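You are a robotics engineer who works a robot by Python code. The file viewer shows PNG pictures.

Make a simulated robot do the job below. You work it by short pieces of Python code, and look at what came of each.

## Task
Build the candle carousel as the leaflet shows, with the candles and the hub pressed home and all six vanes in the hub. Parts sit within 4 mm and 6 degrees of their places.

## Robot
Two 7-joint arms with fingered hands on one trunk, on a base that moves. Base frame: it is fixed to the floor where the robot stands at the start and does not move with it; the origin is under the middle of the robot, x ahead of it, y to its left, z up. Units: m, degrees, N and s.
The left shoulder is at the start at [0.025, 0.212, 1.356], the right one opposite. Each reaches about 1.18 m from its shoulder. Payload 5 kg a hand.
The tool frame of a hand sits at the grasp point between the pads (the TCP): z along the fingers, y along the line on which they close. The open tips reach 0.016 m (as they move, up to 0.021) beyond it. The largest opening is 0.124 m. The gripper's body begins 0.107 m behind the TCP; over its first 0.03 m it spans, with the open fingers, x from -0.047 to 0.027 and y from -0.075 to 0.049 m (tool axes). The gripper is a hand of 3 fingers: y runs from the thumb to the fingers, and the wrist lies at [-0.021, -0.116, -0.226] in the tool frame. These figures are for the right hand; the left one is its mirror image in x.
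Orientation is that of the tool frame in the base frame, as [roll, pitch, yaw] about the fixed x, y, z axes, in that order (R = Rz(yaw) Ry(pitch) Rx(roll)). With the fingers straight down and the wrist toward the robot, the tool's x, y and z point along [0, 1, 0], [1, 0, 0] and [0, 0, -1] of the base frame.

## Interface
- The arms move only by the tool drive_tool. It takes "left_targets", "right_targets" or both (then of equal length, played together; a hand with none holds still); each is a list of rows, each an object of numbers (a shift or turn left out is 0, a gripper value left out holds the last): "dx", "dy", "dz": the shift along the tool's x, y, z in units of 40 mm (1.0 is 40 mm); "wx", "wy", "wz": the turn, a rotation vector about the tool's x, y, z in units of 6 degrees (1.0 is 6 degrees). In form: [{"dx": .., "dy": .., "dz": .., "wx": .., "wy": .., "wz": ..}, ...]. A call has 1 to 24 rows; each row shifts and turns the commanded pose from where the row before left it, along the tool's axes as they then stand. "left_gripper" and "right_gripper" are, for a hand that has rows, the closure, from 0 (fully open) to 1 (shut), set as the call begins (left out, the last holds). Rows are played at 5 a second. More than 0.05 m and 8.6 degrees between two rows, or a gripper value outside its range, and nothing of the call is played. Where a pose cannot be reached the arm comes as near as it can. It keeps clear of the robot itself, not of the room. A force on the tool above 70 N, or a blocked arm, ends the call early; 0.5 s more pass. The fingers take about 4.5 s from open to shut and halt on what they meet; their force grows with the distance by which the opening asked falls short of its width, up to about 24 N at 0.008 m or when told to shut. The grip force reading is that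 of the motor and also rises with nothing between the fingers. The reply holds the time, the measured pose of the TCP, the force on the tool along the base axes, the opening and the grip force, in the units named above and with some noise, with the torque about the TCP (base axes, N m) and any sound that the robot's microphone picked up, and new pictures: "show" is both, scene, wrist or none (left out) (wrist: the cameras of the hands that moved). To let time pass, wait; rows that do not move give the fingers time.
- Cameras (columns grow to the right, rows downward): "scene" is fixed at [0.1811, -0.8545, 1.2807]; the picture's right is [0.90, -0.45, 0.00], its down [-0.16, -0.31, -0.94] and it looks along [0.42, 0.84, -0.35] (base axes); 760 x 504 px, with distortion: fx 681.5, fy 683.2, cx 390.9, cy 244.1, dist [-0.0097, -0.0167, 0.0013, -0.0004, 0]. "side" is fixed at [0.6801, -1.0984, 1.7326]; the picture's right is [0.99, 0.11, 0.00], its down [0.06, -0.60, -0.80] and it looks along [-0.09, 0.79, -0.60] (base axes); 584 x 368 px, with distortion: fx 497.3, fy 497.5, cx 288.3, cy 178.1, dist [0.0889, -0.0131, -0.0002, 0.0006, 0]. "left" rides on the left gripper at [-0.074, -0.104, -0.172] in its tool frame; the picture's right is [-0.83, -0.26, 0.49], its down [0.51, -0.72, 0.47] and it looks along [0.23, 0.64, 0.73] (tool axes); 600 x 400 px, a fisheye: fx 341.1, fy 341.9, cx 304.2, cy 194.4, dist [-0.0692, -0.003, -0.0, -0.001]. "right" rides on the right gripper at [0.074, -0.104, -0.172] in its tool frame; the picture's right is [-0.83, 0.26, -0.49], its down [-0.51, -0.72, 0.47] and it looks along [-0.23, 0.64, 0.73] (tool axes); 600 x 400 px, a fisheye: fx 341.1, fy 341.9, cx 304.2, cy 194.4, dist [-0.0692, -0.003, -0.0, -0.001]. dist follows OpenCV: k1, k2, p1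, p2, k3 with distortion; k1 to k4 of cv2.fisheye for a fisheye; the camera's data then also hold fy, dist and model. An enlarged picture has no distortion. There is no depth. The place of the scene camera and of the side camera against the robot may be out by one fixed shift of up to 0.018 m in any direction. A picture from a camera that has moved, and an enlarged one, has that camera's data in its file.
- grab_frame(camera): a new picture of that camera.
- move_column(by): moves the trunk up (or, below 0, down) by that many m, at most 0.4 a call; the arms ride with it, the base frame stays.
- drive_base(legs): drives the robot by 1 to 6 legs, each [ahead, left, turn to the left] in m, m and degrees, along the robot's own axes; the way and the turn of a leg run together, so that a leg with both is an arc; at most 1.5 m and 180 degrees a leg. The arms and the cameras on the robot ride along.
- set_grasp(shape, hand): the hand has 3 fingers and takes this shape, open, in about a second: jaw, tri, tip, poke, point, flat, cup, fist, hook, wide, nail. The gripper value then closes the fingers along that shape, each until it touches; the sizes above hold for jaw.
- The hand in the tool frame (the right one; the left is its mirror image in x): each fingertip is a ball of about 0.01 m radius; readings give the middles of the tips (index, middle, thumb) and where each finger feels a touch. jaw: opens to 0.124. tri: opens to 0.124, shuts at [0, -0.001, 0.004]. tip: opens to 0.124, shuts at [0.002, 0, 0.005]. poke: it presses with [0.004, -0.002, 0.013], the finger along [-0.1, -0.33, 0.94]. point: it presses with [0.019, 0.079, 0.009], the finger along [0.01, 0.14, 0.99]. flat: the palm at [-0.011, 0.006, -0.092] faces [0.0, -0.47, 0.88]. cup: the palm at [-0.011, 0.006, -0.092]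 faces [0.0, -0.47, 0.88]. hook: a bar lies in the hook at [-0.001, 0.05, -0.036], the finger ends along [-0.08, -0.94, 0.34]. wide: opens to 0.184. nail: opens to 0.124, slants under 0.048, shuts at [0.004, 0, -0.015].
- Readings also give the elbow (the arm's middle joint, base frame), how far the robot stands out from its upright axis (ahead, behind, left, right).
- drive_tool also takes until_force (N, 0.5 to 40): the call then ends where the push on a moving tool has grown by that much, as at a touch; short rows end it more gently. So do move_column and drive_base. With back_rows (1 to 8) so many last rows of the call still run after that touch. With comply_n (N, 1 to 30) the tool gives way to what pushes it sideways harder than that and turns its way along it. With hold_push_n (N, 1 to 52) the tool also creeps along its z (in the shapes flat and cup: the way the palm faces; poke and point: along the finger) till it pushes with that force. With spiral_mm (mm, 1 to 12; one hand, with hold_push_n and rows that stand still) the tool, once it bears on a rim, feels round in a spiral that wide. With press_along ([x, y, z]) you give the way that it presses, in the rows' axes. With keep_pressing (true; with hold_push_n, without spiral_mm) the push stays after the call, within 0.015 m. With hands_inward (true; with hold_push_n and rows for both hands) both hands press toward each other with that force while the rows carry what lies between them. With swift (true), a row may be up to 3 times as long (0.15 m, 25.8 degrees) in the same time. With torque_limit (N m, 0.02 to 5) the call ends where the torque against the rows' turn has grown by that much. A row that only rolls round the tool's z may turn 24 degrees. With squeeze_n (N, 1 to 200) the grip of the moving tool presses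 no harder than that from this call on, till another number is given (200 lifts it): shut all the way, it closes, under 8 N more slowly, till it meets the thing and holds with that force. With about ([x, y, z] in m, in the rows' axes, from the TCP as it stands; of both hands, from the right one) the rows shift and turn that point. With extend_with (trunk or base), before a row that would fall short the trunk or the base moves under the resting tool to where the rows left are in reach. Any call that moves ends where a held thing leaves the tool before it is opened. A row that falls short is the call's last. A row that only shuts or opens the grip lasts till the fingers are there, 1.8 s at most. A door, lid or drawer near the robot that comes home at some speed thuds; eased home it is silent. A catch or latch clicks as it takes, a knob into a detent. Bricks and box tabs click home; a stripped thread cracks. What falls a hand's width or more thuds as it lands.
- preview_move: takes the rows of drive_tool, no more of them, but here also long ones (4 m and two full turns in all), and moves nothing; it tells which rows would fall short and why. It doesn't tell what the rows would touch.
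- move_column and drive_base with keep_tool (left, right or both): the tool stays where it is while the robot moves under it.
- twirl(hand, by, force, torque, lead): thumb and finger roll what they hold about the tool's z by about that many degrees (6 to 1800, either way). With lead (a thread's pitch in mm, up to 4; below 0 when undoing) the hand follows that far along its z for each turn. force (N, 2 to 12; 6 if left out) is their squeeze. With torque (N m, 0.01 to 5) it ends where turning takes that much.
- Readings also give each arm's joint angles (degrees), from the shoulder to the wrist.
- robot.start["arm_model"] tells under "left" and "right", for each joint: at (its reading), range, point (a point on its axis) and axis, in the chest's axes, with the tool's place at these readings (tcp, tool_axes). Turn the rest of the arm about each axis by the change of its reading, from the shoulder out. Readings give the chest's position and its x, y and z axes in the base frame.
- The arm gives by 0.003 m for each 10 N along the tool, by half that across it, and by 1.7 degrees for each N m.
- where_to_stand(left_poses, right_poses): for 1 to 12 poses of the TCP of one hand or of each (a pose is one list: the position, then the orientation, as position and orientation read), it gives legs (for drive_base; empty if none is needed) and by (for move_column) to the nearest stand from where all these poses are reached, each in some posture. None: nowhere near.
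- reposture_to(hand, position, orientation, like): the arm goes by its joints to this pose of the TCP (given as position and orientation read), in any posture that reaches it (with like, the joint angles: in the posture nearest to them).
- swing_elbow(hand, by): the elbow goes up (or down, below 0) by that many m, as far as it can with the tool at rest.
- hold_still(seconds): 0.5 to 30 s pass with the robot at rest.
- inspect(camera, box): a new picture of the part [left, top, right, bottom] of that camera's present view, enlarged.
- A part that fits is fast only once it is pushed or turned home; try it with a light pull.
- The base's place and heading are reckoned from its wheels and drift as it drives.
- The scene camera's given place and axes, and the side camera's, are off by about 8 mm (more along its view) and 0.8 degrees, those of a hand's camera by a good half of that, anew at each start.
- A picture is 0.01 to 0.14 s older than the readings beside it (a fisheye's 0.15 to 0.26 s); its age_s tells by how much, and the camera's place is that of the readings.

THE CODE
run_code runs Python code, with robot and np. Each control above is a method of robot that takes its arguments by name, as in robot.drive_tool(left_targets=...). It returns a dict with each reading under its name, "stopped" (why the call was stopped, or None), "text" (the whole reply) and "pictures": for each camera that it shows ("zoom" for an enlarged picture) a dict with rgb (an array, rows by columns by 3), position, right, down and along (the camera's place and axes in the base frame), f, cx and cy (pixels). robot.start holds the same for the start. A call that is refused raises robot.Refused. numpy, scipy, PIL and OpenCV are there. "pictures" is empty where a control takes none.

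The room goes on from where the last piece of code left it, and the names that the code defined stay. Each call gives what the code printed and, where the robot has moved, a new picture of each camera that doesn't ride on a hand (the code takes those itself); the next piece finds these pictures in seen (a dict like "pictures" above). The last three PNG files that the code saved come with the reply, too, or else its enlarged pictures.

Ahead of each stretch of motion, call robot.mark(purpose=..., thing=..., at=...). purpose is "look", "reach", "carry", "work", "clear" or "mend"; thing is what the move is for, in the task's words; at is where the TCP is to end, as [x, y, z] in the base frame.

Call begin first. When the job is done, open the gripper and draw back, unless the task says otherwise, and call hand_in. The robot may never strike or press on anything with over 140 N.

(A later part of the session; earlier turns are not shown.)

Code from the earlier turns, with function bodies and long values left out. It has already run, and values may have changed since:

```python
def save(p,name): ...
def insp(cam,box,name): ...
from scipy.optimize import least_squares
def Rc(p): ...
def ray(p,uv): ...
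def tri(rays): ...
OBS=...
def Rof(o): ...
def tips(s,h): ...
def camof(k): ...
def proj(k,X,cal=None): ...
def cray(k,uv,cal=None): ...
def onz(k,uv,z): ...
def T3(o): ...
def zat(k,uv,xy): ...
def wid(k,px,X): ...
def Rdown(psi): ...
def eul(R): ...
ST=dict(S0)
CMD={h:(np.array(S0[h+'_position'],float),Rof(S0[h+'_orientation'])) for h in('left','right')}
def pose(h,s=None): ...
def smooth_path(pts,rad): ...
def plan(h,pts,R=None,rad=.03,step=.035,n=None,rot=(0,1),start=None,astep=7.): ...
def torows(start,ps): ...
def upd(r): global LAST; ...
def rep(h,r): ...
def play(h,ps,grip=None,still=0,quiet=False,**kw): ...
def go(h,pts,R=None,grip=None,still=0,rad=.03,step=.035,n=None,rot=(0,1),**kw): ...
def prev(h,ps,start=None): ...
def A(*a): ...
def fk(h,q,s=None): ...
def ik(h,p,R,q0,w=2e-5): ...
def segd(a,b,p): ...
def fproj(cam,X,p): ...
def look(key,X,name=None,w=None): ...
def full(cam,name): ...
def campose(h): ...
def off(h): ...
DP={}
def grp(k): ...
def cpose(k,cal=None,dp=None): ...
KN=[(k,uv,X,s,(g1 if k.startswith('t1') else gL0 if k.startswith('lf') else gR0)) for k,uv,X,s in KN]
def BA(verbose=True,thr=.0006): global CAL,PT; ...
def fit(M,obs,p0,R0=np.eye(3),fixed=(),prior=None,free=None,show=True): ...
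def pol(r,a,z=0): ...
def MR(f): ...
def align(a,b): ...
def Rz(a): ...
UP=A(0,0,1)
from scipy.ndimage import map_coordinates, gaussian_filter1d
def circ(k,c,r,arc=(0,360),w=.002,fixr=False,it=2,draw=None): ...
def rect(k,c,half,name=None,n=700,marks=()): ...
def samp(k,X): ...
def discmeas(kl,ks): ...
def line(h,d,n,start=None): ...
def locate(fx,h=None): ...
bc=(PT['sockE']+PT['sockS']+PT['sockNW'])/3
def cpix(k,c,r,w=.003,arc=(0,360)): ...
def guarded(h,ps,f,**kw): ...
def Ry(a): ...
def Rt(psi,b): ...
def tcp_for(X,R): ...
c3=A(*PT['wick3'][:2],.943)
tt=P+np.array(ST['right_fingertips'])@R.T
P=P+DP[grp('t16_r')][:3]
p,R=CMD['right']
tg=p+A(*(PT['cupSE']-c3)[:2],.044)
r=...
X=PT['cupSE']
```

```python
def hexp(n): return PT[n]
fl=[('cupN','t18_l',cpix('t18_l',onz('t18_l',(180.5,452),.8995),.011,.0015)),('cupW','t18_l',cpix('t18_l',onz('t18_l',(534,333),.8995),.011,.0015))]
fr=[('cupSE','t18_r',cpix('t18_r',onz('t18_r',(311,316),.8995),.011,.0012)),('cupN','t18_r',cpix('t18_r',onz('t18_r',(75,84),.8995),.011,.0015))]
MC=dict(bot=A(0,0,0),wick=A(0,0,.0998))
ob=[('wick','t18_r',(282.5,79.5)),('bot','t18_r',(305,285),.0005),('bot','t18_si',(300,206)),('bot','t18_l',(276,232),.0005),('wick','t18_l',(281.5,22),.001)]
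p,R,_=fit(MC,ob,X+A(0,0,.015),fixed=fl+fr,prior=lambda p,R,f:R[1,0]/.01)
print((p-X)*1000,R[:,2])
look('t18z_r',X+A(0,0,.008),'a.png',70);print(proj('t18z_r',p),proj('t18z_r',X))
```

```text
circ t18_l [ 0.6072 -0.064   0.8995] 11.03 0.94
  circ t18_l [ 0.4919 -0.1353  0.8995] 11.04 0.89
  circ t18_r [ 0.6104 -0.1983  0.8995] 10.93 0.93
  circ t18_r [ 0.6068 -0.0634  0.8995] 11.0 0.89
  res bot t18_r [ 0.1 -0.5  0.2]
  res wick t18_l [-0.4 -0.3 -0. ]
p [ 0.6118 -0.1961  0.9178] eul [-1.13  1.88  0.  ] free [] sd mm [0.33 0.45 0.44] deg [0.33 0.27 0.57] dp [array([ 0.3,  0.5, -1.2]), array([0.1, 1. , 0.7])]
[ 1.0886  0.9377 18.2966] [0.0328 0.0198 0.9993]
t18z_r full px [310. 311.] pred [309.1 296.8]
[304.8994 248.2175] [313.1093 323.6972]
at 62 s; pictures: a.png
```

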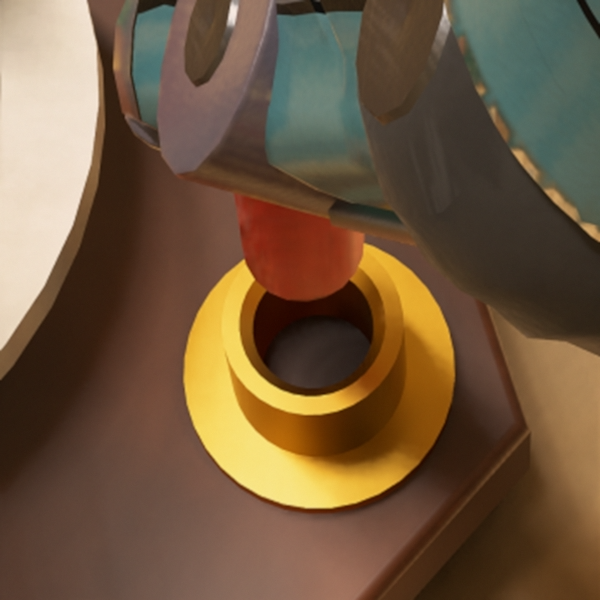

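```python
def insert_plan(h,p,axis,X,pre,depth,fine=.0015):
    Q=align(axis,UP); pc,Rc_=CMD[h]
    ps=plan(h,[X+A(0,0,pre)+Q@(pc-p)],Q@Rc_,n=4)
    ps+=line(h,A(0,0,-(pre+depth)),int(np.ceil((pre+depth)/fine)),ps[-1]); return ps
robot.mark(purpose='work',thing='candle',at=(CMD['right'][0]-A(0,0,.033)).tolist())
ps=insert_plan('right',p+A(0,.0002,-.0015),R[:,2],X,.003,.024,.0018)
r=guarded('right',ps,12);print(r['text'][:300])
look('t19_r',X+A(0,0,.04),'a.png',200);look('t19_si',X+A(0,0,.03),'b.png');look('t19_l',X+A(0,0,.05),'c.png',90)
for k in('t19_r','t19_l'):print(proj(k,A(X[0],X[1],.9835)),proj(k,A(X[0],X[1],.9885)))
```

```text
t=66.3 stop=stopped in row 19 (right hand): the force on the tool changed by as much as was asked; the commanded pose now lies on the row's line, as far along as the tool got pos=[ 0.6125 -0.2011  0.9555] err=[1.3598 1.3115 7.2053] ori=[177.1, -34.9, 123.6] F=[1.5, 0.2, 2.6] M=[-0.01, 0.02, -0.01] gap=0.0077 gf=15.3
   tips=[[0.0036, 0.0143, 0.0049], [-0.0132, -0.0029, -0.0711], [-0.0007, -0.0135, 0.0046]] q=[32.6, 44.5, -20.0, 102.2, 85.5, -67.2, -0.2] {'right_touch': [[0.0016, 0.0074, 0.0046], None, [0.0007, -0.0058, 0.0053]], "right joints allow a turn about the tool's z of": [170.0, -170.0], 'heard': 'snap', 'stopped in row 19 (right hand)': "the force on the tool changed by as much as was asked; the commanded pose now lies on the row's line, as far along as the tool got"}
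travel z mm -34.3 cmd [ 0.6111 -0.2024  0.9548]
time: 66.3
left_position: [0.5595, 0.4004, 1.1531]
left_orientation: [-179.7, 0.1, 55.0]
left_force: [0.3, 0.3, 0.5]
left_moment: [0.01, 0.05, 0.03]
left_finger_gap: 0.0827
left_grip_force: 0.0
left_shape: jaw
left_fingertips: [[-0.0097, 0.0535, 0.005], [0.0164, 0.0527, 0.0054], [0.0001, -0.0538, 0.
t19_r full px [306. 270.] pred [300.6 267.8]
t19_si full px [299. 222.] pred [297.3 186.4]
t19_l full px [493.   7.] pred [282.7 171. ]
[288.2034 156.4031] [286.5282 141.3539]
[287.6458  98.0844] [288.4122  86.7153]
at 66 s; pictures: scene, side, a.png, b.png, c.png
```

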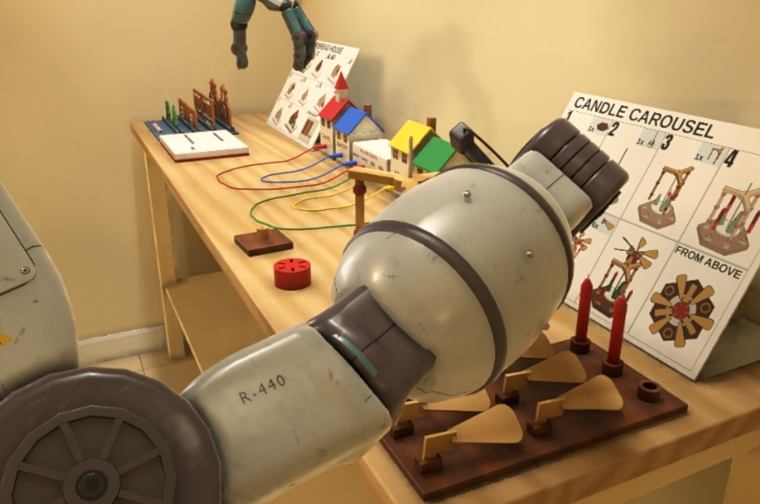

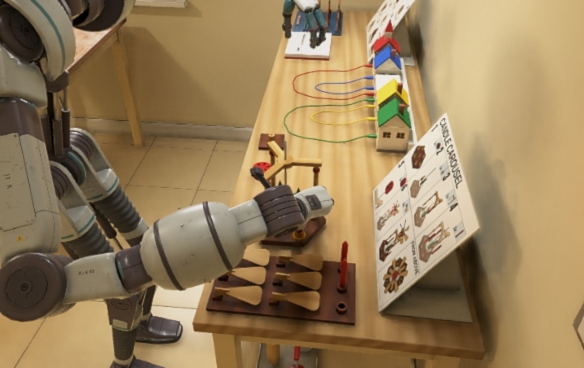

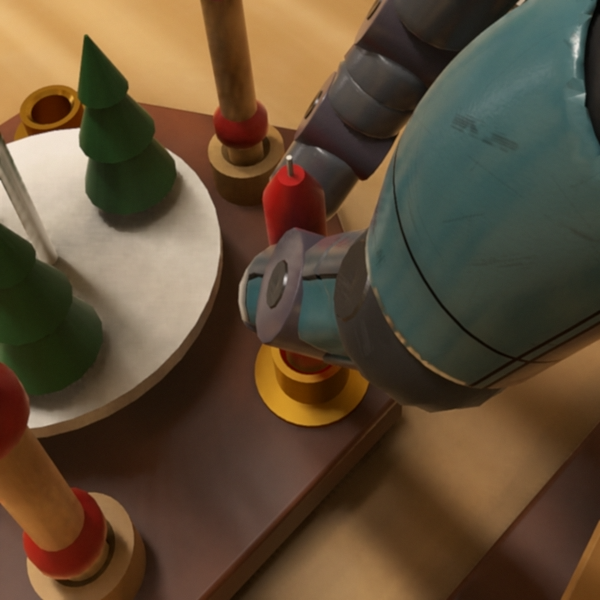

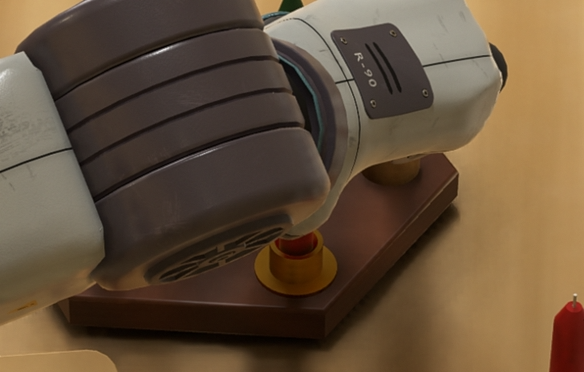

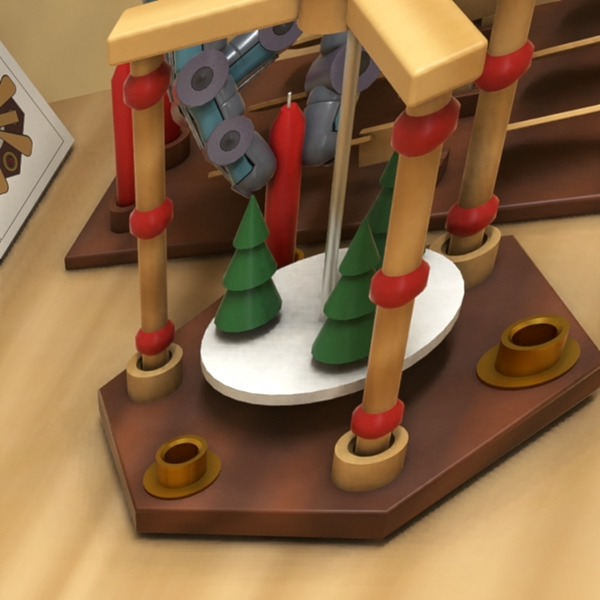

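```python
r=play('right',line('right',A(0,0,.0025),2),still=3)
look('t20_l',X+A(0,0,.05),'c.png',90)
```

```text
t=67.3 stop=None pos=[ 0.6123 -0.2008  0.9558] err=[ 1.1598  1.6115 -1.5295] ori=[177.2, -34.9, 123.6] F=[3.0, -0.5, 0.5] M=[-0.04, 0.02, -0.04] gap=0.0077 gf=14.9
   tips=[[0.0036, 0.0143, 0.0049], [-0.0132, -0.0029, -0.0711], [-0.0007, -0.0142, 0.0027]] q=[32.6, 44.5, -20.0, 102.4, 85.4, -67.2, 0.0] {'left_mean force': [-0.11, -0.03, 0.04], 'right_mean force': [2.88, -0.56, 0.83], 'right_touch': [[0.0023, 0.0086, 0.0041], None, [0.0011, -0.0067, 0.004]], "right joints allow a turn about the tool's z of": [170.0, -170.0]}
t20_l full px [493.   7.] pred [283.3 170.7]
at 67 s; pictures: scene, side, c.png
```

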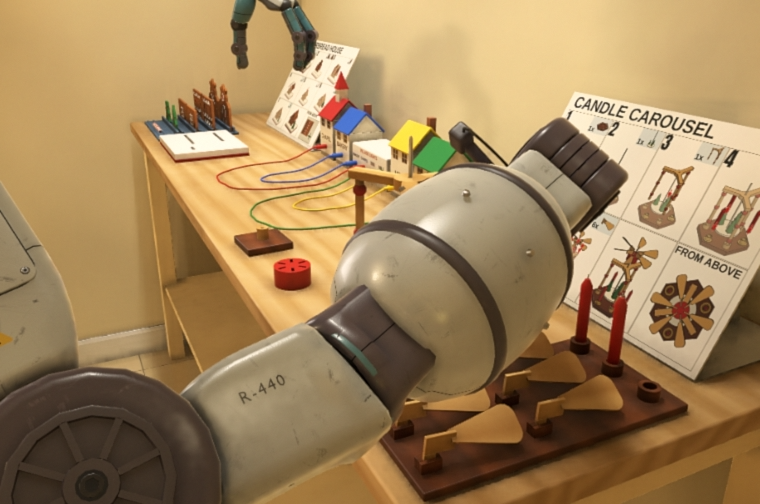

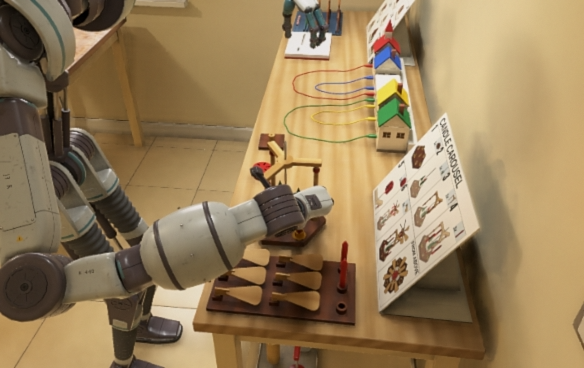

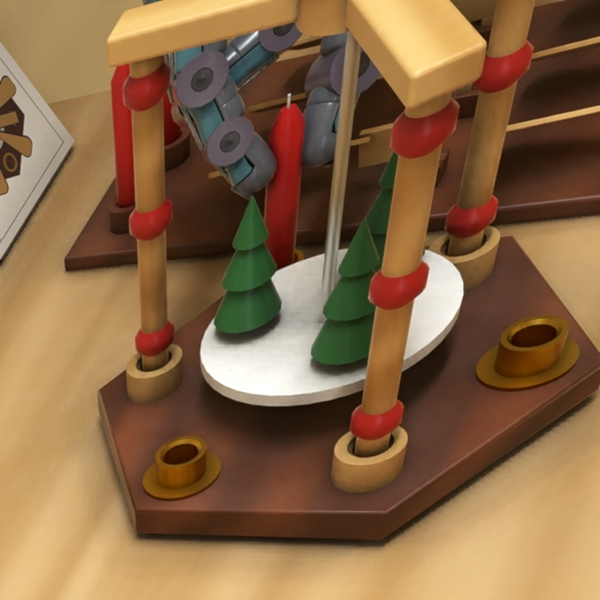

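```python
r=play('right',line('right',A(.002,0,.0025),2),still=3)
look('t21_l',X+A(0,0,.05),'c.png',90)
```

```text
t=68.4 stop=None pos=[ 0.6154 -0.2001  0.9593] err=[ 2.2598  2.3115 -0.5295] ori=[177.3, -34.9, 123.6] F=[0.0, 1.4, -3.2] M=[-0.02, 0.06, 0.01] gap=0.0078 gf=14.8
   tips=[[0.0036, 0.0143, 0.0049], [-0.0132, -0.0029, -0.0711], [0.0003, -0.0141, 0.0038]] q=[32.9, 44.5, -20.1, 102.4, 85.4, -67.4, 0.2] {'left_mean force': [-0.13, 0.19, -0.07], 'right_mean force': [-1.4, 0.93, -3.85], 'right_touch': [[0.0018, 0.0075, 0.0038], None, [0.0007, -0.0056, 0.005]], "right joints allow a turn about the tool's z of": [170.0, -170.0]}
t21_l full px [493.   7.] pred [283.3 171.3]
at 68 s; pictures: scene, side, c.png
```

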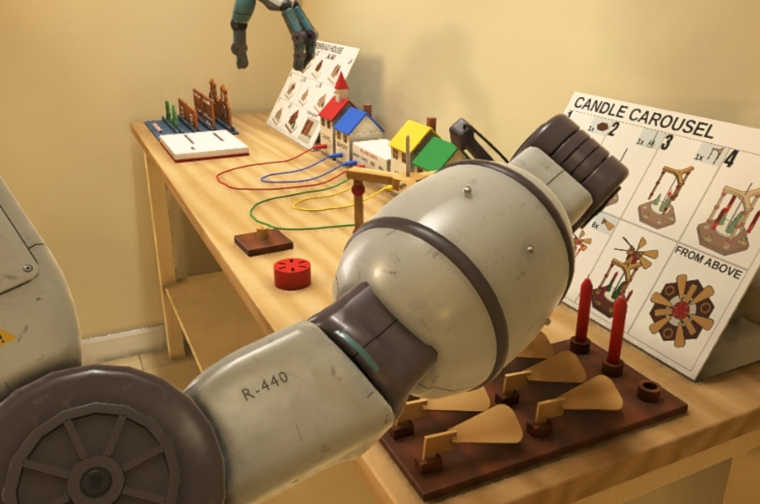

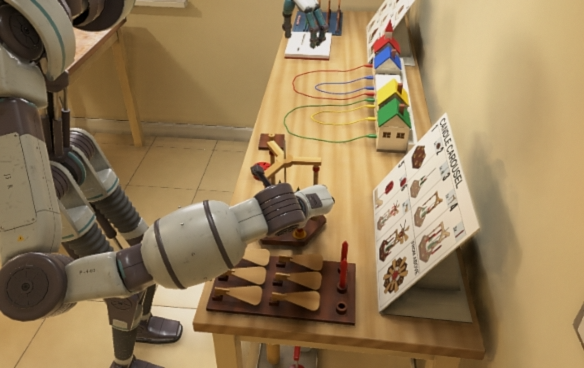

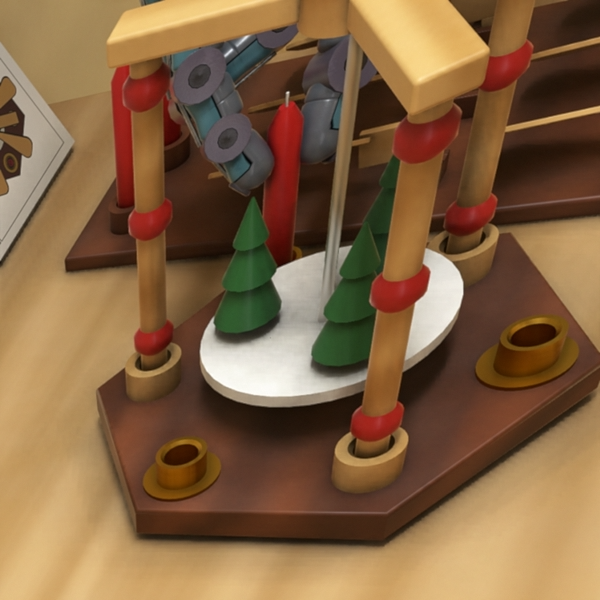

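```python
def seg(a,b,r,n=6,r2=None): return [np.r_[np.array(a)+(np.array(b)-np.array(a))*t,r+((r2 or r)-r)*t] for t in np.linspace(0,1,n)]
def handS(g,shape='tip'):
    th=[(0,-g/2-.01,.003),(0,-g*.45-.022,-.02),(0,-.042-g/4,-.058),(-.005,-.05,-.11)]; ix=[(.003,g/2+.01,.005),(.005,g*.45+.017,-.011),(.008,.028+g/4,-.04),(.01,.034,-.1)]
    md=[(-.013,-.004,-.056),(-.014,.004,-.042),(-.016,.028+g/4,-.045),(-.02,.034,-.1)] if shape=='tip' else [(-.016,g/2+.01,.005),(-.016,g*.45+.017,-.011),(-.018,.032+g/4,-.04),(-.02,.034,-.1)]
    S=[];N=[]
    for nm,c,rs in(('thumb',th,(.011,.014,.018,.026)),('index',ix,(.01,.013,.014,.017)),('middle',md,(.01,.013,.014,.017))):
        for i in range(3): S+=seg(c[i],c[i+1],rs[i],5,rs[i+1]);N+=[nm+str(i)]*5
    S+=seg((-.008,.012,-.115),(-.015,-.07,-.16),.036,5,.045)+seg((-.015,-.07,-.16),(-.021,-.116,-.226),.045,4,.065)+[A(.076,-.11,-.18,.025)];N+=['palm']*5+['wrist']*4+['cam']
    return np.array(S),N
OB={}
def setcar(c):
    c=A(c[0],c[1],0); S=seg(c+A(0,0,.9),c+A(0,0,1.116),.003,40)+[np.r_[c+pol(.012,a,1.057),.009] for a in range(0,360,30)]
    for a in(1.7,121.7,241.7): S+=seg(c+pol(.075,a,.89),c+pol(.075,a,1.05),.009,20)+seg(c+A(0,0,1.058),c+pol(.08,a,1.058),.013,10)+seg(c+pol(.032,a,.925),c+pol(.032,a,.98),.014,6,.002)
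    OB['car']=np.array(S)
setcar(bc)
for i in(1,2): OB['can%d'%i]=np.array(seg(PT['wick%d'%i]-A(0,0,.09),PT['wick%d'%i]-A(0,0,.007),.007,12))
OB['canSE']=np.array(seg(PT['cupSE'],PT['cupSE']+A(0,0,.078),.007,12))
OB['vanes']=np.array([[x,y,.905,.02] for x in np.arange(.45,.69,.02) for y in np.arange(-.41,-.27,.02)])
OB['leaf']=np.array([[.80+t*.17,y,.86+t*.22,.008] for t in np.linspace(0,1,20) for y in np.arange(-.41,0.02,.015)])
def check(ps,g,shape='tip',skip=(),h='right',q=None,thr=.02,arm=True):
    S,N=handS(g,shape); q=ST[h+'_joint angles'] if q is None else q; out={}
    for i,(p,R) in enumerate(ps):
        W=np.c_[p+S[:,:3]@R.T,S[:,3]];NN=list(N)
        if arm:
            q,e=ik(h,p,R,q); J=fk(h,q)[2]
            W=np.r_[W,seg(J[3],J[5],.06,10),seg(J[3]+.5*(J[5]-J[3]),J[3]+.7*(J[5]-J[3]),.08,4)];NN+=['fore']*14
        for n,O in OB.items():
            if n in skip: continue
            D=np.linalg.norm(W[:,None,:3]-O[None,:,:3],axis=2)-W[:,None,3]-O[None,:,3]; d=D.min(1)
            for j in range(len(NN)):
                key=(n,'fore' if NN[j]=='fore' else 'hand')
                if d[j]<out.get(key,(9,))[0]: out[key]=(round(float(d[j]),4),NN[j],i)
    print(len(ps),'rows; q',np.round(q),'elbow',fk(h,q)[2][3],{k:v for k,v in out.items() if v[0]<(.08 if k[1]=='fore' else thr)}); return q
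print(onz('c_sc',(640,425),.862))
R2=Rt(112,-35); c2=A(*PT['wick2'][:2],.943); g2=tcp_for(c2,R2)+A(.0003,.0005,0)
p,R=CMD['right']
ps=plan('right',[p+A(.025,-.04,.06),g2+A(-.015,-.005,.075),g2],R2,rad=[.03,.035],step=.022,rot=(.15,.8),astep=8)
q=check(ps,.03,skip=('can2',),thr=.04); prev('right',ps[-24:])
RW=Rt(100,-35);gW=tcp_for(A(*PT['cupW'][:2],.955),RW)
ps2=plan('right',[g2+A(0,0,.075),A(.485,-.27,1.02),gW+A(-.012,-.01,.055),gW],RW,rad=[.035,.06,.025],step=.025,start=ps[-1])
check(ps2,.014,skip=('can2',),q=q,thr=.04)
```

```text
[ 0.8046 -0.393   0.862 ]
23 rows; q [  42.   45.  -18.   85.   93.  -81. -113.] elbow [ 0.2241 -0.5404  1.07  ] {('car', 'hand'): (0.0396, 'index0', 0), ('can1', 'hand'): (0.0164, 'index0', 22), ('canSE', 'hand'): (0.0076, 'index0', 0), ('vanes', 'hand'): (0.0233, 'index0', 22)}
every row is in reach
right fingertips at the last pose, as now bent (base frame): [[0.714, -0.334, 0.941], [0.692, -0.361, 1.013], [0.726, -0.359, 0.944]]
22 rows; q [ 16.  44. -18. 133.  63. -66. -68.] elbow [ 0.083  -0.5346  1.0066] {('car', 'hand'): (0.0276, 'thumb0', 16), ('can1', 'hand'): (0.022, 'index0', 1), ('vanes', 'hand'): (0.0279, 'index0', 0)}
at 68 s; pictures: scene, side
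```

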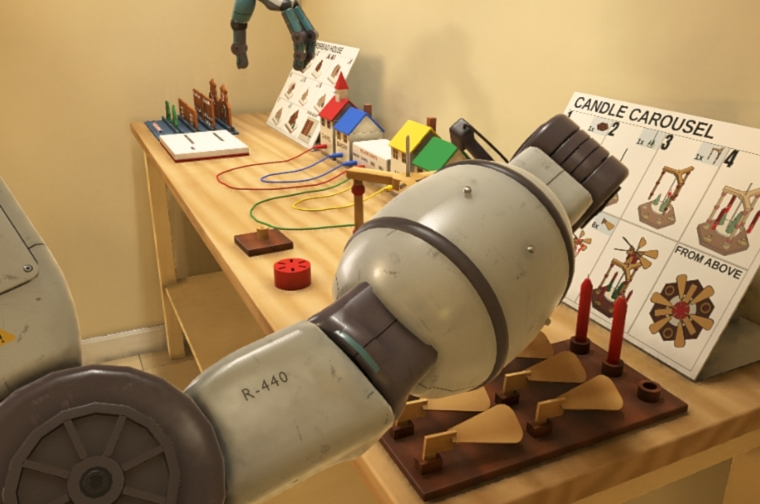

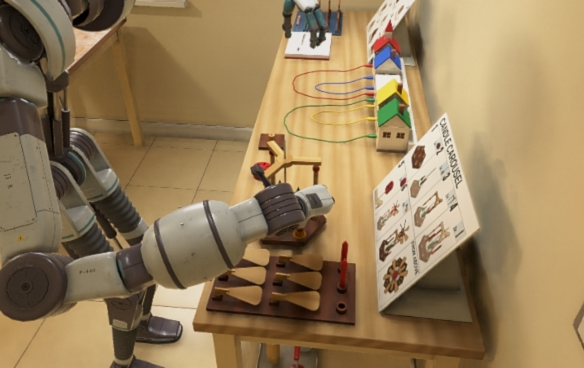

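```python
robot.mark(purpose='clear',thing='candle',at=(CMD['right'][0]+A(.025,-.04,.06)).tolist())
r=play('right',line('right',A(-.0005,0,-.002),1),grip=.76,still=3)
robot.mark(purpose='reach',thing='candle',at=g2.tolist())
p,R=CMD['right']
ps=plan('right',[p+A(.025,-.04,.06),g2+A(-.012,-.005,.075),g2],R2,rad=[.03,.035],step=.022,rot=(.15,.78),astep=8)
check(ps,.029)
r=play('right',ps,still=min(2,24-len(ps)))
look('t22_r',c2+A(0,.02,0),'a.png',200);look('t22_sc',bc+A(0,0,.04),'b.png',230);full('right','c.png')
for n in('wick1','wick2','traySE'):print(n,proj('t22_r',PT[n]))
P,R=campose('right');print(proj('t22_r',P+np.array(ST['right_fingertips'])@R.T),ST['right_elbow'])
```

```text
t=69.7 stop=None pos=[ 0.6138 -0.2     0.9581] err=[1.1598 2.4115 0.2705] ori=[177.1, -34.9, 123.5] F=[-0.3, -0.4, -0.3] M=[0.03, -0.02, 0.04] gap=0.0275 gf=0.0
   tips=[[0.002, 0.0251, 0.0054], [-0.0138, -0.0039, -0.0648], [-0.0005, -0.0248, 0.0041]] q=[32.7, 44.5, -20.0, 102.3, 85.5, -67.3, 0.0] {'left_mean force': [-0.08, 0.17, -0.06], 'right_mean force': [0.11, -0.14, -0.75], "right joints allow a turn about the tool's z of": [170.0, -170.0]}
24 rows; q [  42.   45.  -18.   85.   93.  -81. -113.] elbow [ 0.2241 -0.5405  1.0703] {('can1', 'hand'): (0.0168, 'index0', 23), ('can2', 'hand'): (0.0053, 'thumb0', 22), ('canSE', 'hand'): (0.0065, 'index0', 0)}
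t=75.0 stop=None pos=[ 0.719  -0.3469  0.9478] err=[-0.1609  1.2639  0.3762] ori=[179.8, 34.8, -158.1] F=[-0.3, 0.1, 0.3] M=[0.0, 0.02, -0.03] gap=0.0286 gf=0.1
   tips=[[0.0014, 0.0254, 0.0043], [-0.0129, -0.004, -0.0575], [-0.001, -0.0263, 0.0041]] q=[41.6, 44.5, -17.9, 84.9, 93.0, -81.0, -113.2] {"right joints allow a turn about the tool's z of": [360.0, -100.0]}
t22_r full px [317. 241.] pred [294.8 280.8]
t22_sc full px [408. 272.] pred [380.3 253.8]
wick1 [441.9434 207.5602]
wick2 [380.6063 325.9698]
traySE [-183.0266  690.3018]
[[291.138  242.6553]
 [494.5648 272.2938]
 [241.9797 440.6948]] [0.2266, -0.5398, 1.0705]
at 75 s; pictures: scene, side, a.png, b.png, c.png
```

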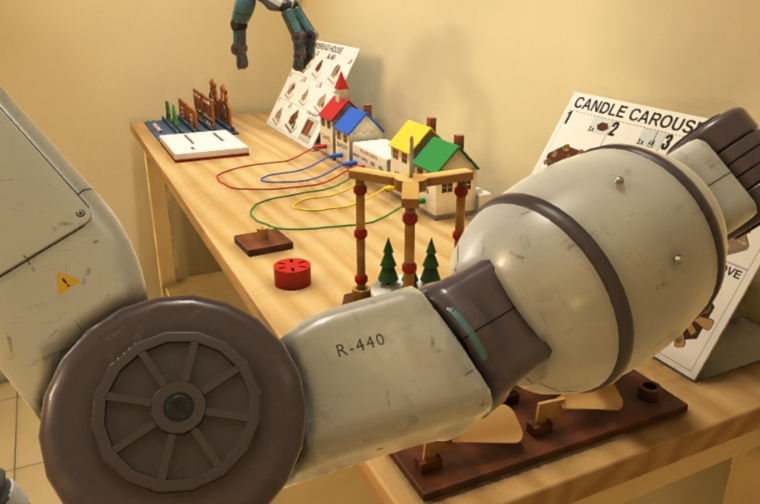

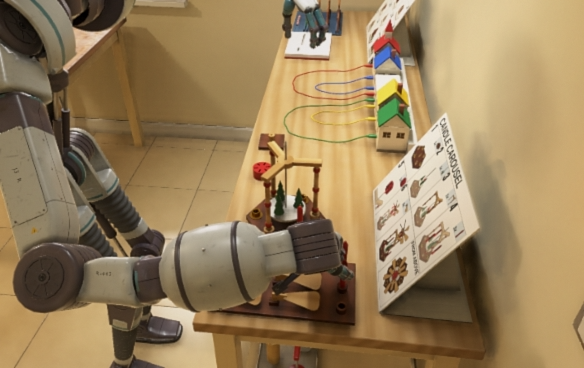

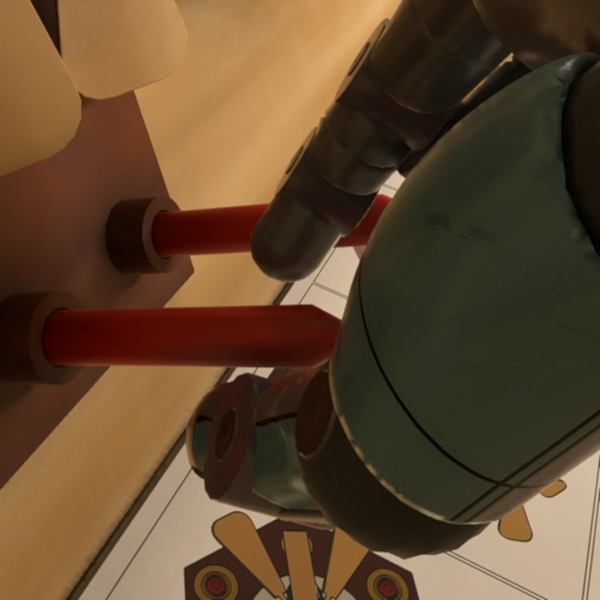

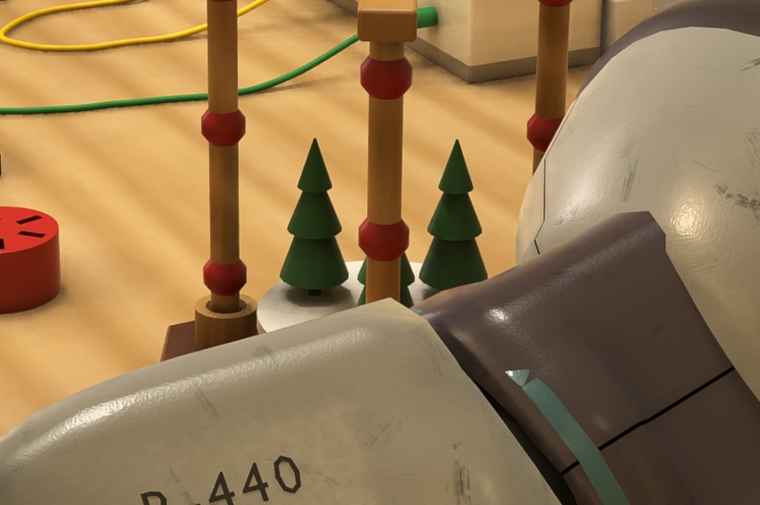

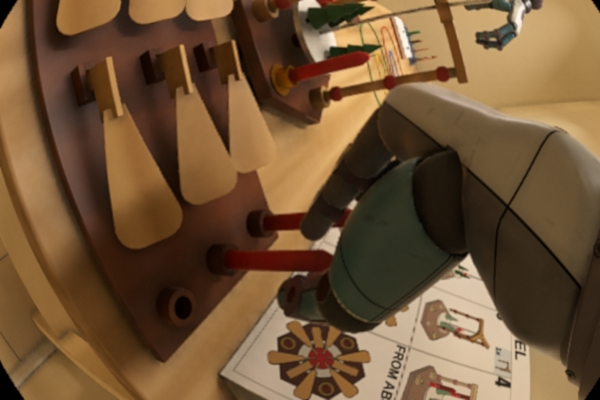

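```python
look('t22_si',bc+A(0,0,.03),'a.png',110);look('v_r22',A(.6,-.35,.9),'b.png',200);look('t22b_r',PT['cupSE']+A(0,0,.04),'c.png',150)
print(circ('t22_si',PT['cupW'],.011,w=.0015),PT['cupW'])
print(proj('t22_r',c2),proj('t22_r',A(c2[0],c2[1],.884)),proj('t22_r',A(*PT['wick1'][:2],.884)),proj('t22b_r',PT['cupSE']),proj('t22b_r',PT['cupSE']+A(0,0,.084)),proj('t22_si',PT['cupSE']+A(0,0,.084)))
```

```text
t22_si full px [285. 203.] pred [294.3 188.1]
v_r22 full px [187.  86.] pred [384.6 345.6]
t22b_r full px [333.  62.] pred [286.6 297.1]
(array([ 0.4928, -0.1339,  0.8995]), np.float64(0.011010846582011806), 0.91) [ 0.4921 -0.1326  0.8995]
[262.9264 327.3315] [ 61.7887 329.6588] [166.9217 227.9747] [161.824  336.7883] [443.2997 247.3052] [369.7179 196.454 ]
at 75 s; pictures: a.png, b.png, c.png
```

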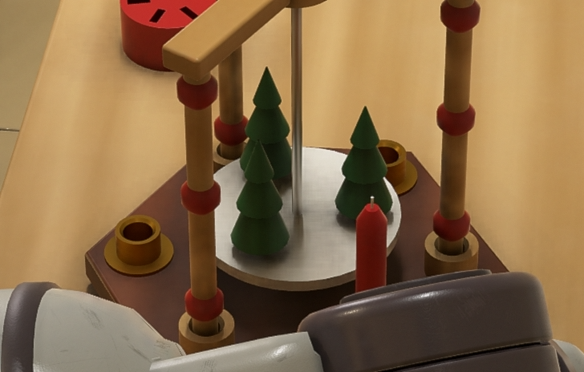

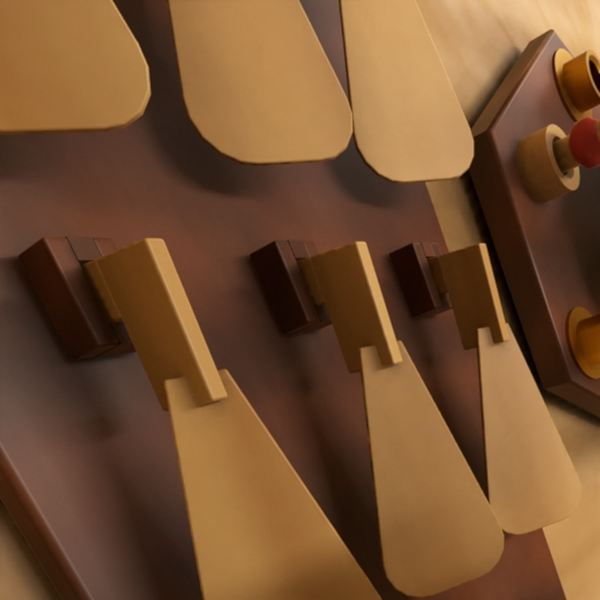

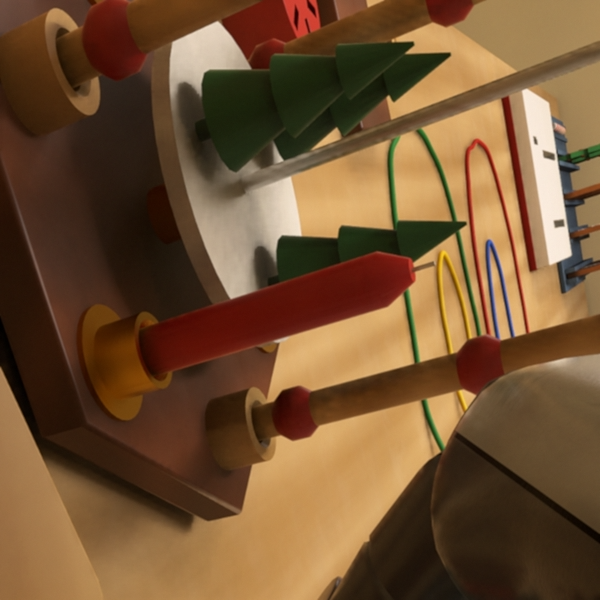

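```python
PIN=A(.002,.001,.004)
p,R=CMD['right']
r=go('right',[p+R@A(0,-.0022,0)],n=1,grip=1,still=2,squeeze_n=15)
assert .006<r['right_finger_gap']<.017 and r['right_touch'][0] and r['right_touch'][2]
look('v_r23',A(.6,-.35,.9),None,200);look('t23_r',c2+A(0,.02,0),None,200)
def tcen(r): return (np.array(r['right_touch'][0])+np.array(r['right_touch'][2]))/2
XW=A(.4930,-.1339,.8995)
p,R=CMD['right']; RW=Rt(100,-35); Q=RW@R.T; tg=A(XW[0],XW[1],c2[2]+.038)+Q@(p-c2)
robot.mark(purpose='carry',thing='candle',at=(tg-A(0,0,.026)).tolist())
ps=plan('right',[p+A(0,0,.075),A(.48,-.27,1.02),tg+A(-.01,-.01,.028),tg],RW,rad=[.035,.06,.02],step=.025,rot=(.2,.9))
check(ps,.014,skip=('can2',)); del OB['can2']
r=play('right',ps,still=3)
X=XW
look('t24_r',X+A(0,0,.03),'a.png',200);look('t24_sc',X+A(0,0,.04),'b.png',200);look('t24_l',X+A(0,0,.05),'c.png',100);look('t24_si',X+A(0,0,.03))
```

```text
t=76.0 stop=None pos=[ 0.7193 -0.3479  0.9482] err=[-0.685   2.3037  0.7762] ori=[179.8, 34.8, -158.1] F=[0.2, -0.4, 0.0] M=[0.02, -0.03, 0.0] gap=0.0104 gf=14.0
   tips=[[0.0035, 0.0138, 0.0048], [-0.0129, -0.004, -0.0575], [0.0003, -0.0178, 0.0044]] q=[41.7, 44.5, -17.8, 84.7, 93.0, -81.1, -113.4] {'left_mean force': [-0.25, 0.0, 0.03], 'right_mean force': [0.11, -0.28, 0.2], 'right_touch': [[0.0019, 0.0058, 0.006], None, [-0.0012, -0.0067, 0.0045]], "right joints allow a turn about the tool's z of": [360.0, -100.0]}
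v_r23 full px [187.  88.] pred [383.6 348.5]
t23_r full px [316. 241.] pred [293.9 280.5]
22 rows; q [ 19.  44. -17. 135.  64. -68. -66.] elbow [ 0.0952 -0.5378  1.0122] {}
t=79.1 stop=None pos=[ 0.5179 -0.2786  1.0204] err=[-1.881   2.985   0.0877] ori=[179.9, 35.0, -165.2] F=[-0.2, -0.6, 0.1] M=[0.02, 0.02, -0.01] gap=0.0093 gf=14.5
   tips=[[0.003, 0.0128, 0.0051], [-0.0122, -0.0029, -0.0707], [-0.0008, -0.0152, 0.0027]] q=[12.3, 58.2, -1.2, 125.5, 91.6, -66.7, -87.0] {'right_touch': [[0.0021, 0.0068, 0.0053], None, [0.0001, -0.007, 0.0037]], "right joints allow a turn about the tool's z of": [110.0, -140.0]}
t=81.6 stop=None pos=[ 0.4925 -0.1317  0.987 ] err=[-0.4597  3.069   1.5762] ori=[179.9, 35.2, -169.9] F=[0.4, -0.4, -0.4] M=[0.0, -0.01, 0.01] gap=0.0094 gf=15.4
   tips=[[0.003, 0.0128, 0.0051], [-0.0122, -0.0029, -0.0707], [0.0011, -0.0151, 0.0029]] q=[19.4, 46.3, -18.8, 134.9, 65.0, -66.2, -65.4] {'left_mean force': [0.06, 0.1, -0.02], 'right_mean force': [-0.08, -0.31, 0.06], 'right_touch': [[0.0029, 0.0072, 0.0051], None, [0.0011, -0.0065, 0.0041]], "right joints allow a turn about the tool's z of": [80.0, -210.0]}
t24_r full px [240. 257.] pred [342.3 261.9]
t24_sc full px [355. 284.] pred [382.6 253.6]
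t24_l full px [543.  34.] pred [233.2 478.8]
t24_si full px [256. 202.] pred [292.1 187.7]
at 82 s; pictures: scene, side, a.png, b.png, c.png
```

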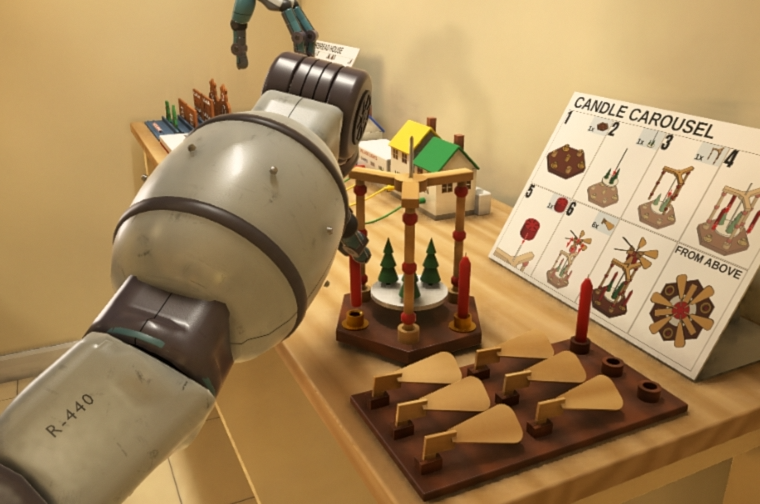

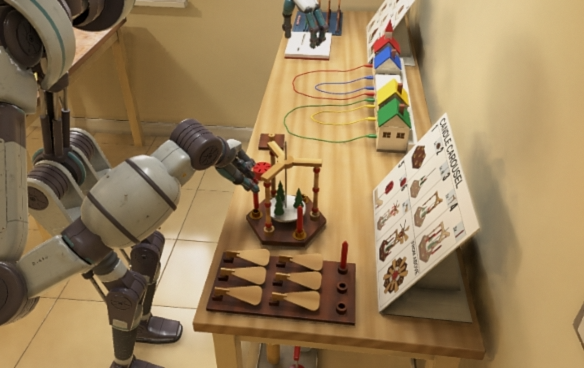

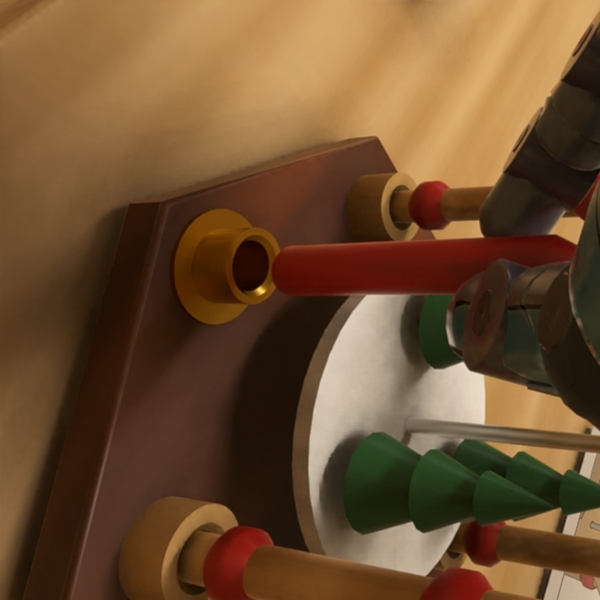

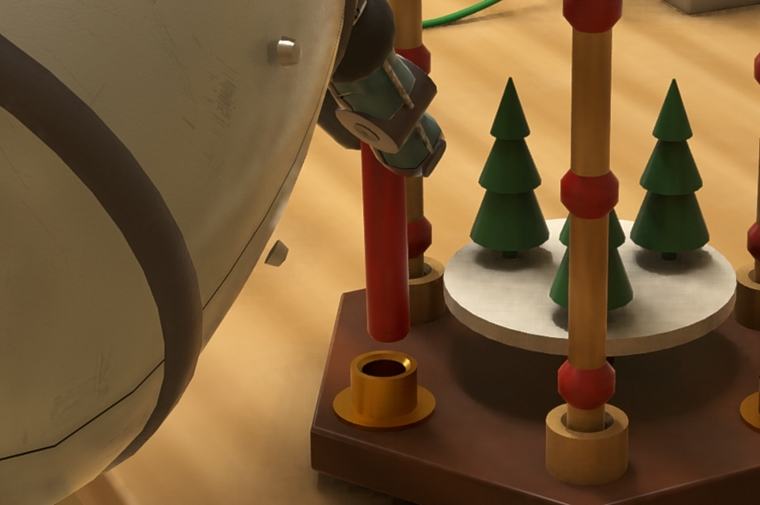

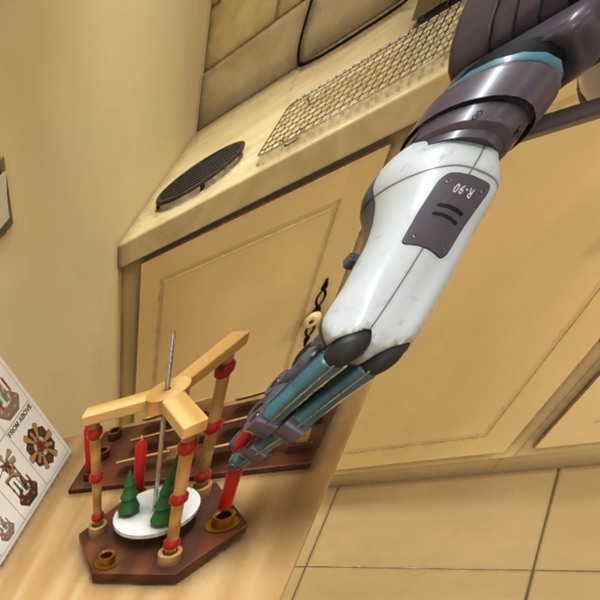

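```python
def reg(k,X,guess,r=.011,w=.0015):
    c=circ(k,onz(k,guess,X[2]) if guess is not None else X,r,w=w,it=3); print('  reg',k,c)
    return locate([(X,k,proj(k,c[0]))])
def cyl(views,p,ax=UP,r=.007,w=.004):
    p=np.array(p,float); ax=np.array(ax,float)
    for it in range(2):
        rows=[];b=[];info=[]
        for k,h0,h1 in views:
            o=cpose(k)[0]; res=[]
            for h in np.linspace(h0,h1,12):
                c=p+ax/ax[2]*h; n=np.cross(ax,c-o); n/=np.linalg.norm(n); s=np.arange(-r-w,r+w,.00005)
                I=samp(k,c+s[:,None]*n); red=(I[:,0]-I[:,1])/(I[:,0]+I[:,1]+15)
                g=gaussian_filter1d(red,4,order=1); m=len(s)//2; a=s[g[:m].argmax()]; e=s[m+g[m:].argmin()]
                res.append((e-a)*1000)
                if abs(e-a-2*r)<.0015:
                    wt={'side':.5}.get(camof(k),1); rows.append(wt*A(n[0],n[1],n[0]*h,n[1]*h)); b.append(wt*(a+e)/2)
            info.append((k,np.round(res,1)))
        M=np.array(rows);b=np.array(b); s_=least_squares(lambda x:(M@x-b)/.00015,np.zeros(4),loss='soft_l1',x_scale=.001); x=s_.x
        p[:2]+=x[:2]; ax=ax/ax[2]+A(x[2],x[3],0); ax/=np.linalg.norm(ax); w=.002
    print(info,'rms mm',np.std(s_.fun)*.15); return p,ax
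look('t24b_sc',bc,None,175);look('t24b_si',bc,'b.png');look('v2_sc',A(.56,-.35,.9),'a.png',290)
print(circ('t24b_sc',X,.011,w=.0015),circ('t24b_si',X,.011,w=.0015))
X=circ('t24b_sc',X,.011,w=.0015)[0]
o=reg('t24_r',X,(255,266))
p,ax=cyl([('t24_sc',.004,.052),('t24_r',.004,.05)],X+A(.001,-.001,.0105))
print((p-X)*1000,ax,proj('t24_sc',p),proj('t24_r',p))
for n,r_,arc in(('sockS',.013,(120,360)),('sockE',.013,(120,300)),('cupSE',.011,(120,360))): print(n,PT[n],circ('t24b_sc',PT[n]+A(.001,-.001,0),r_,arc,w=.0015,fixr=True))
```

```text
t24b_sc full px [408. 301.] pred [380.7 255.4]
t24b_si full px [285. 212.] pred [298.  188.3]
v2_sc full px [498. 385.] pred [379.4 253. ]
(array([ 0.4927, -0.1343,  0.8995]), np.float64(0.011033919045916002), 0.98) (array([ 0.4927, -0.1339,  0.8995]), np.float64(0.01097848204669986), 0.96)
  reg t24_r (array([ 0.4918, -0.1362,  0.8995]), np.float64(0.010963947744430073), 0.94)
dp [0.2 1.1 0.9] res [0.1] true-cmd [-0.1  0.9  1.1]
[('t24_sc', array([12.9, 12.8, 12.8, 12.7, 13.1, 13. , 13. , 13. , 13. , 13.2, 13.1, 13.2])), ('t24_r', array([14.5, 13.6, 13.8, 12.9, 12.7, 12.6, 12.4, 13.1, 13.1, 13.2, 13.1, 13.5]))] rms mm 0.15387129854236184
[ 1.8619 -0.5097 10.5   ] [-0.023   0.0015  0.9997] [389.1975 335.9683] [284.7818 271.1571]
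sockS [ 0.5343 -0.1965  0.8994] (array([ 0.5353, -0.1977,  0.8994]), 0.013, 0.99)
sockE [ 0.6445 -0.1284  0.8995] (array([ 0.6454, -0.1289,  0.8995]), 0.013, 0.94)
cupSE [ 0.6107 -0.197   0.8995] (array([ 0.6118, -0.1976,  0.8995]), 0.011, 0.94)
at 82 s; pictures: b.png, a.png
```

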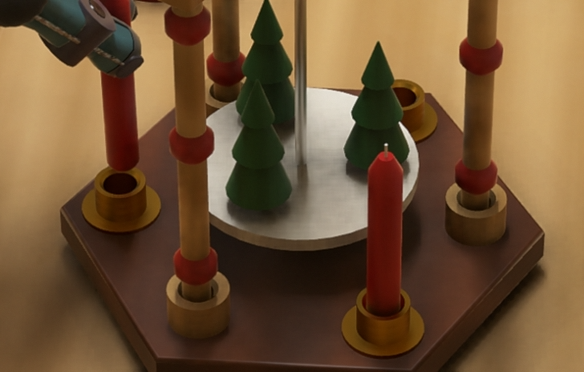

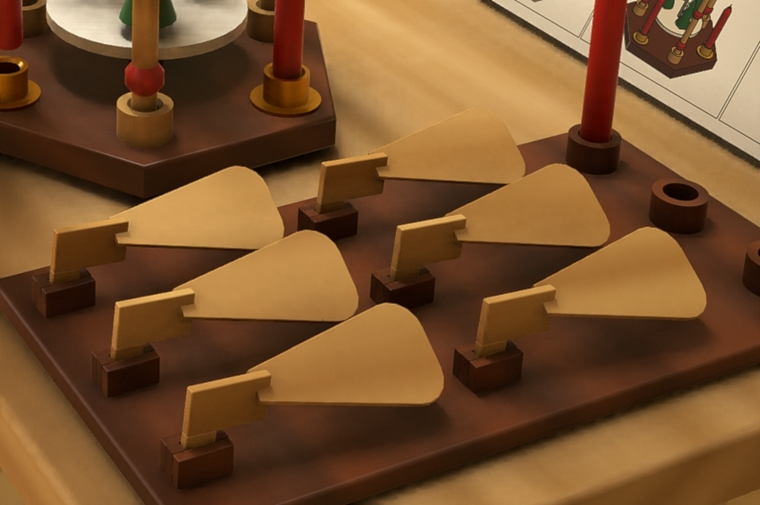

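```python
VG={'A1':(.463,-.29),'A2':(.463,-.345),'A3':(.463,-.40),'B1':(.585,-.29),'B2':(.585,-.347),'B3':(.585,-.402)}
import io,contextlib
with contextlib.redirect_stdout(io.StringIO()):
    for n,xy in VG.items(): look('v%s_sc'%n,A(xy[0]+.015,xy[1],.9)); look('v%s_si'%n,A(xy[0]+.03,xy[1],.9))
robot.mark(purpose='work',thing='candle',at=(CMD['right'][0]-A(0,0,.027)).tolist())
ps=insert_plan('right',p,ax,X,.003,.024,.0018)
r=guarded('right',ps,12)
look('t25_sc',X+A(0,0,.04),'b.png',200);look('t25_r',X+A(0,0,.03),'a.png',200)
```

```text
t=86.0 stop=stopped in row 19 (right hand): the force on the tool changed by as much as was asked; the commanded pose now lies on the row's line, as far along as the tool got pos=[ 0.4925 -0.1328  0.9596] err=[-0.3297  1.5728  8.6601] ori=[179.6, 34.0, -170.6] F=[-0.7, 0.6, 2.8] M=[0.03, 0.03, 0.02] gap=0.0106 gf=15.1
   tips=[[0.003, 0.0128, 0.0051], [-0.0122, -0.0029, -0.0707], [0.0011, -0.0151, 0.0029]] q=[17.9, 46.0, -20.0, 133.0, 64.0, -64.3, -66.5] {'right_touch': [[0.0029, 0.0058, 0.0045], None, [0.0012, -0.0085, 0.0032]], "right joints allow a turn about the tool's z of": [80.0, -210.0], 'heard': 'snap', 'stopped in row 19 (right hand)': "the force on the tool changed by as much as was asked; the commanded pose now lies on the row's line, as far along as the tool got"}
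travel z mm -27.4 cmd [ 0.4928 -0.1344  0.958 ]
t25_sc full px [355. 284.] pred [382.2 254.3]
t25_r full px [270. 259.] pred [322.5 265.7]
at 86 s; pictures: scene, side, b.png, a.png
```

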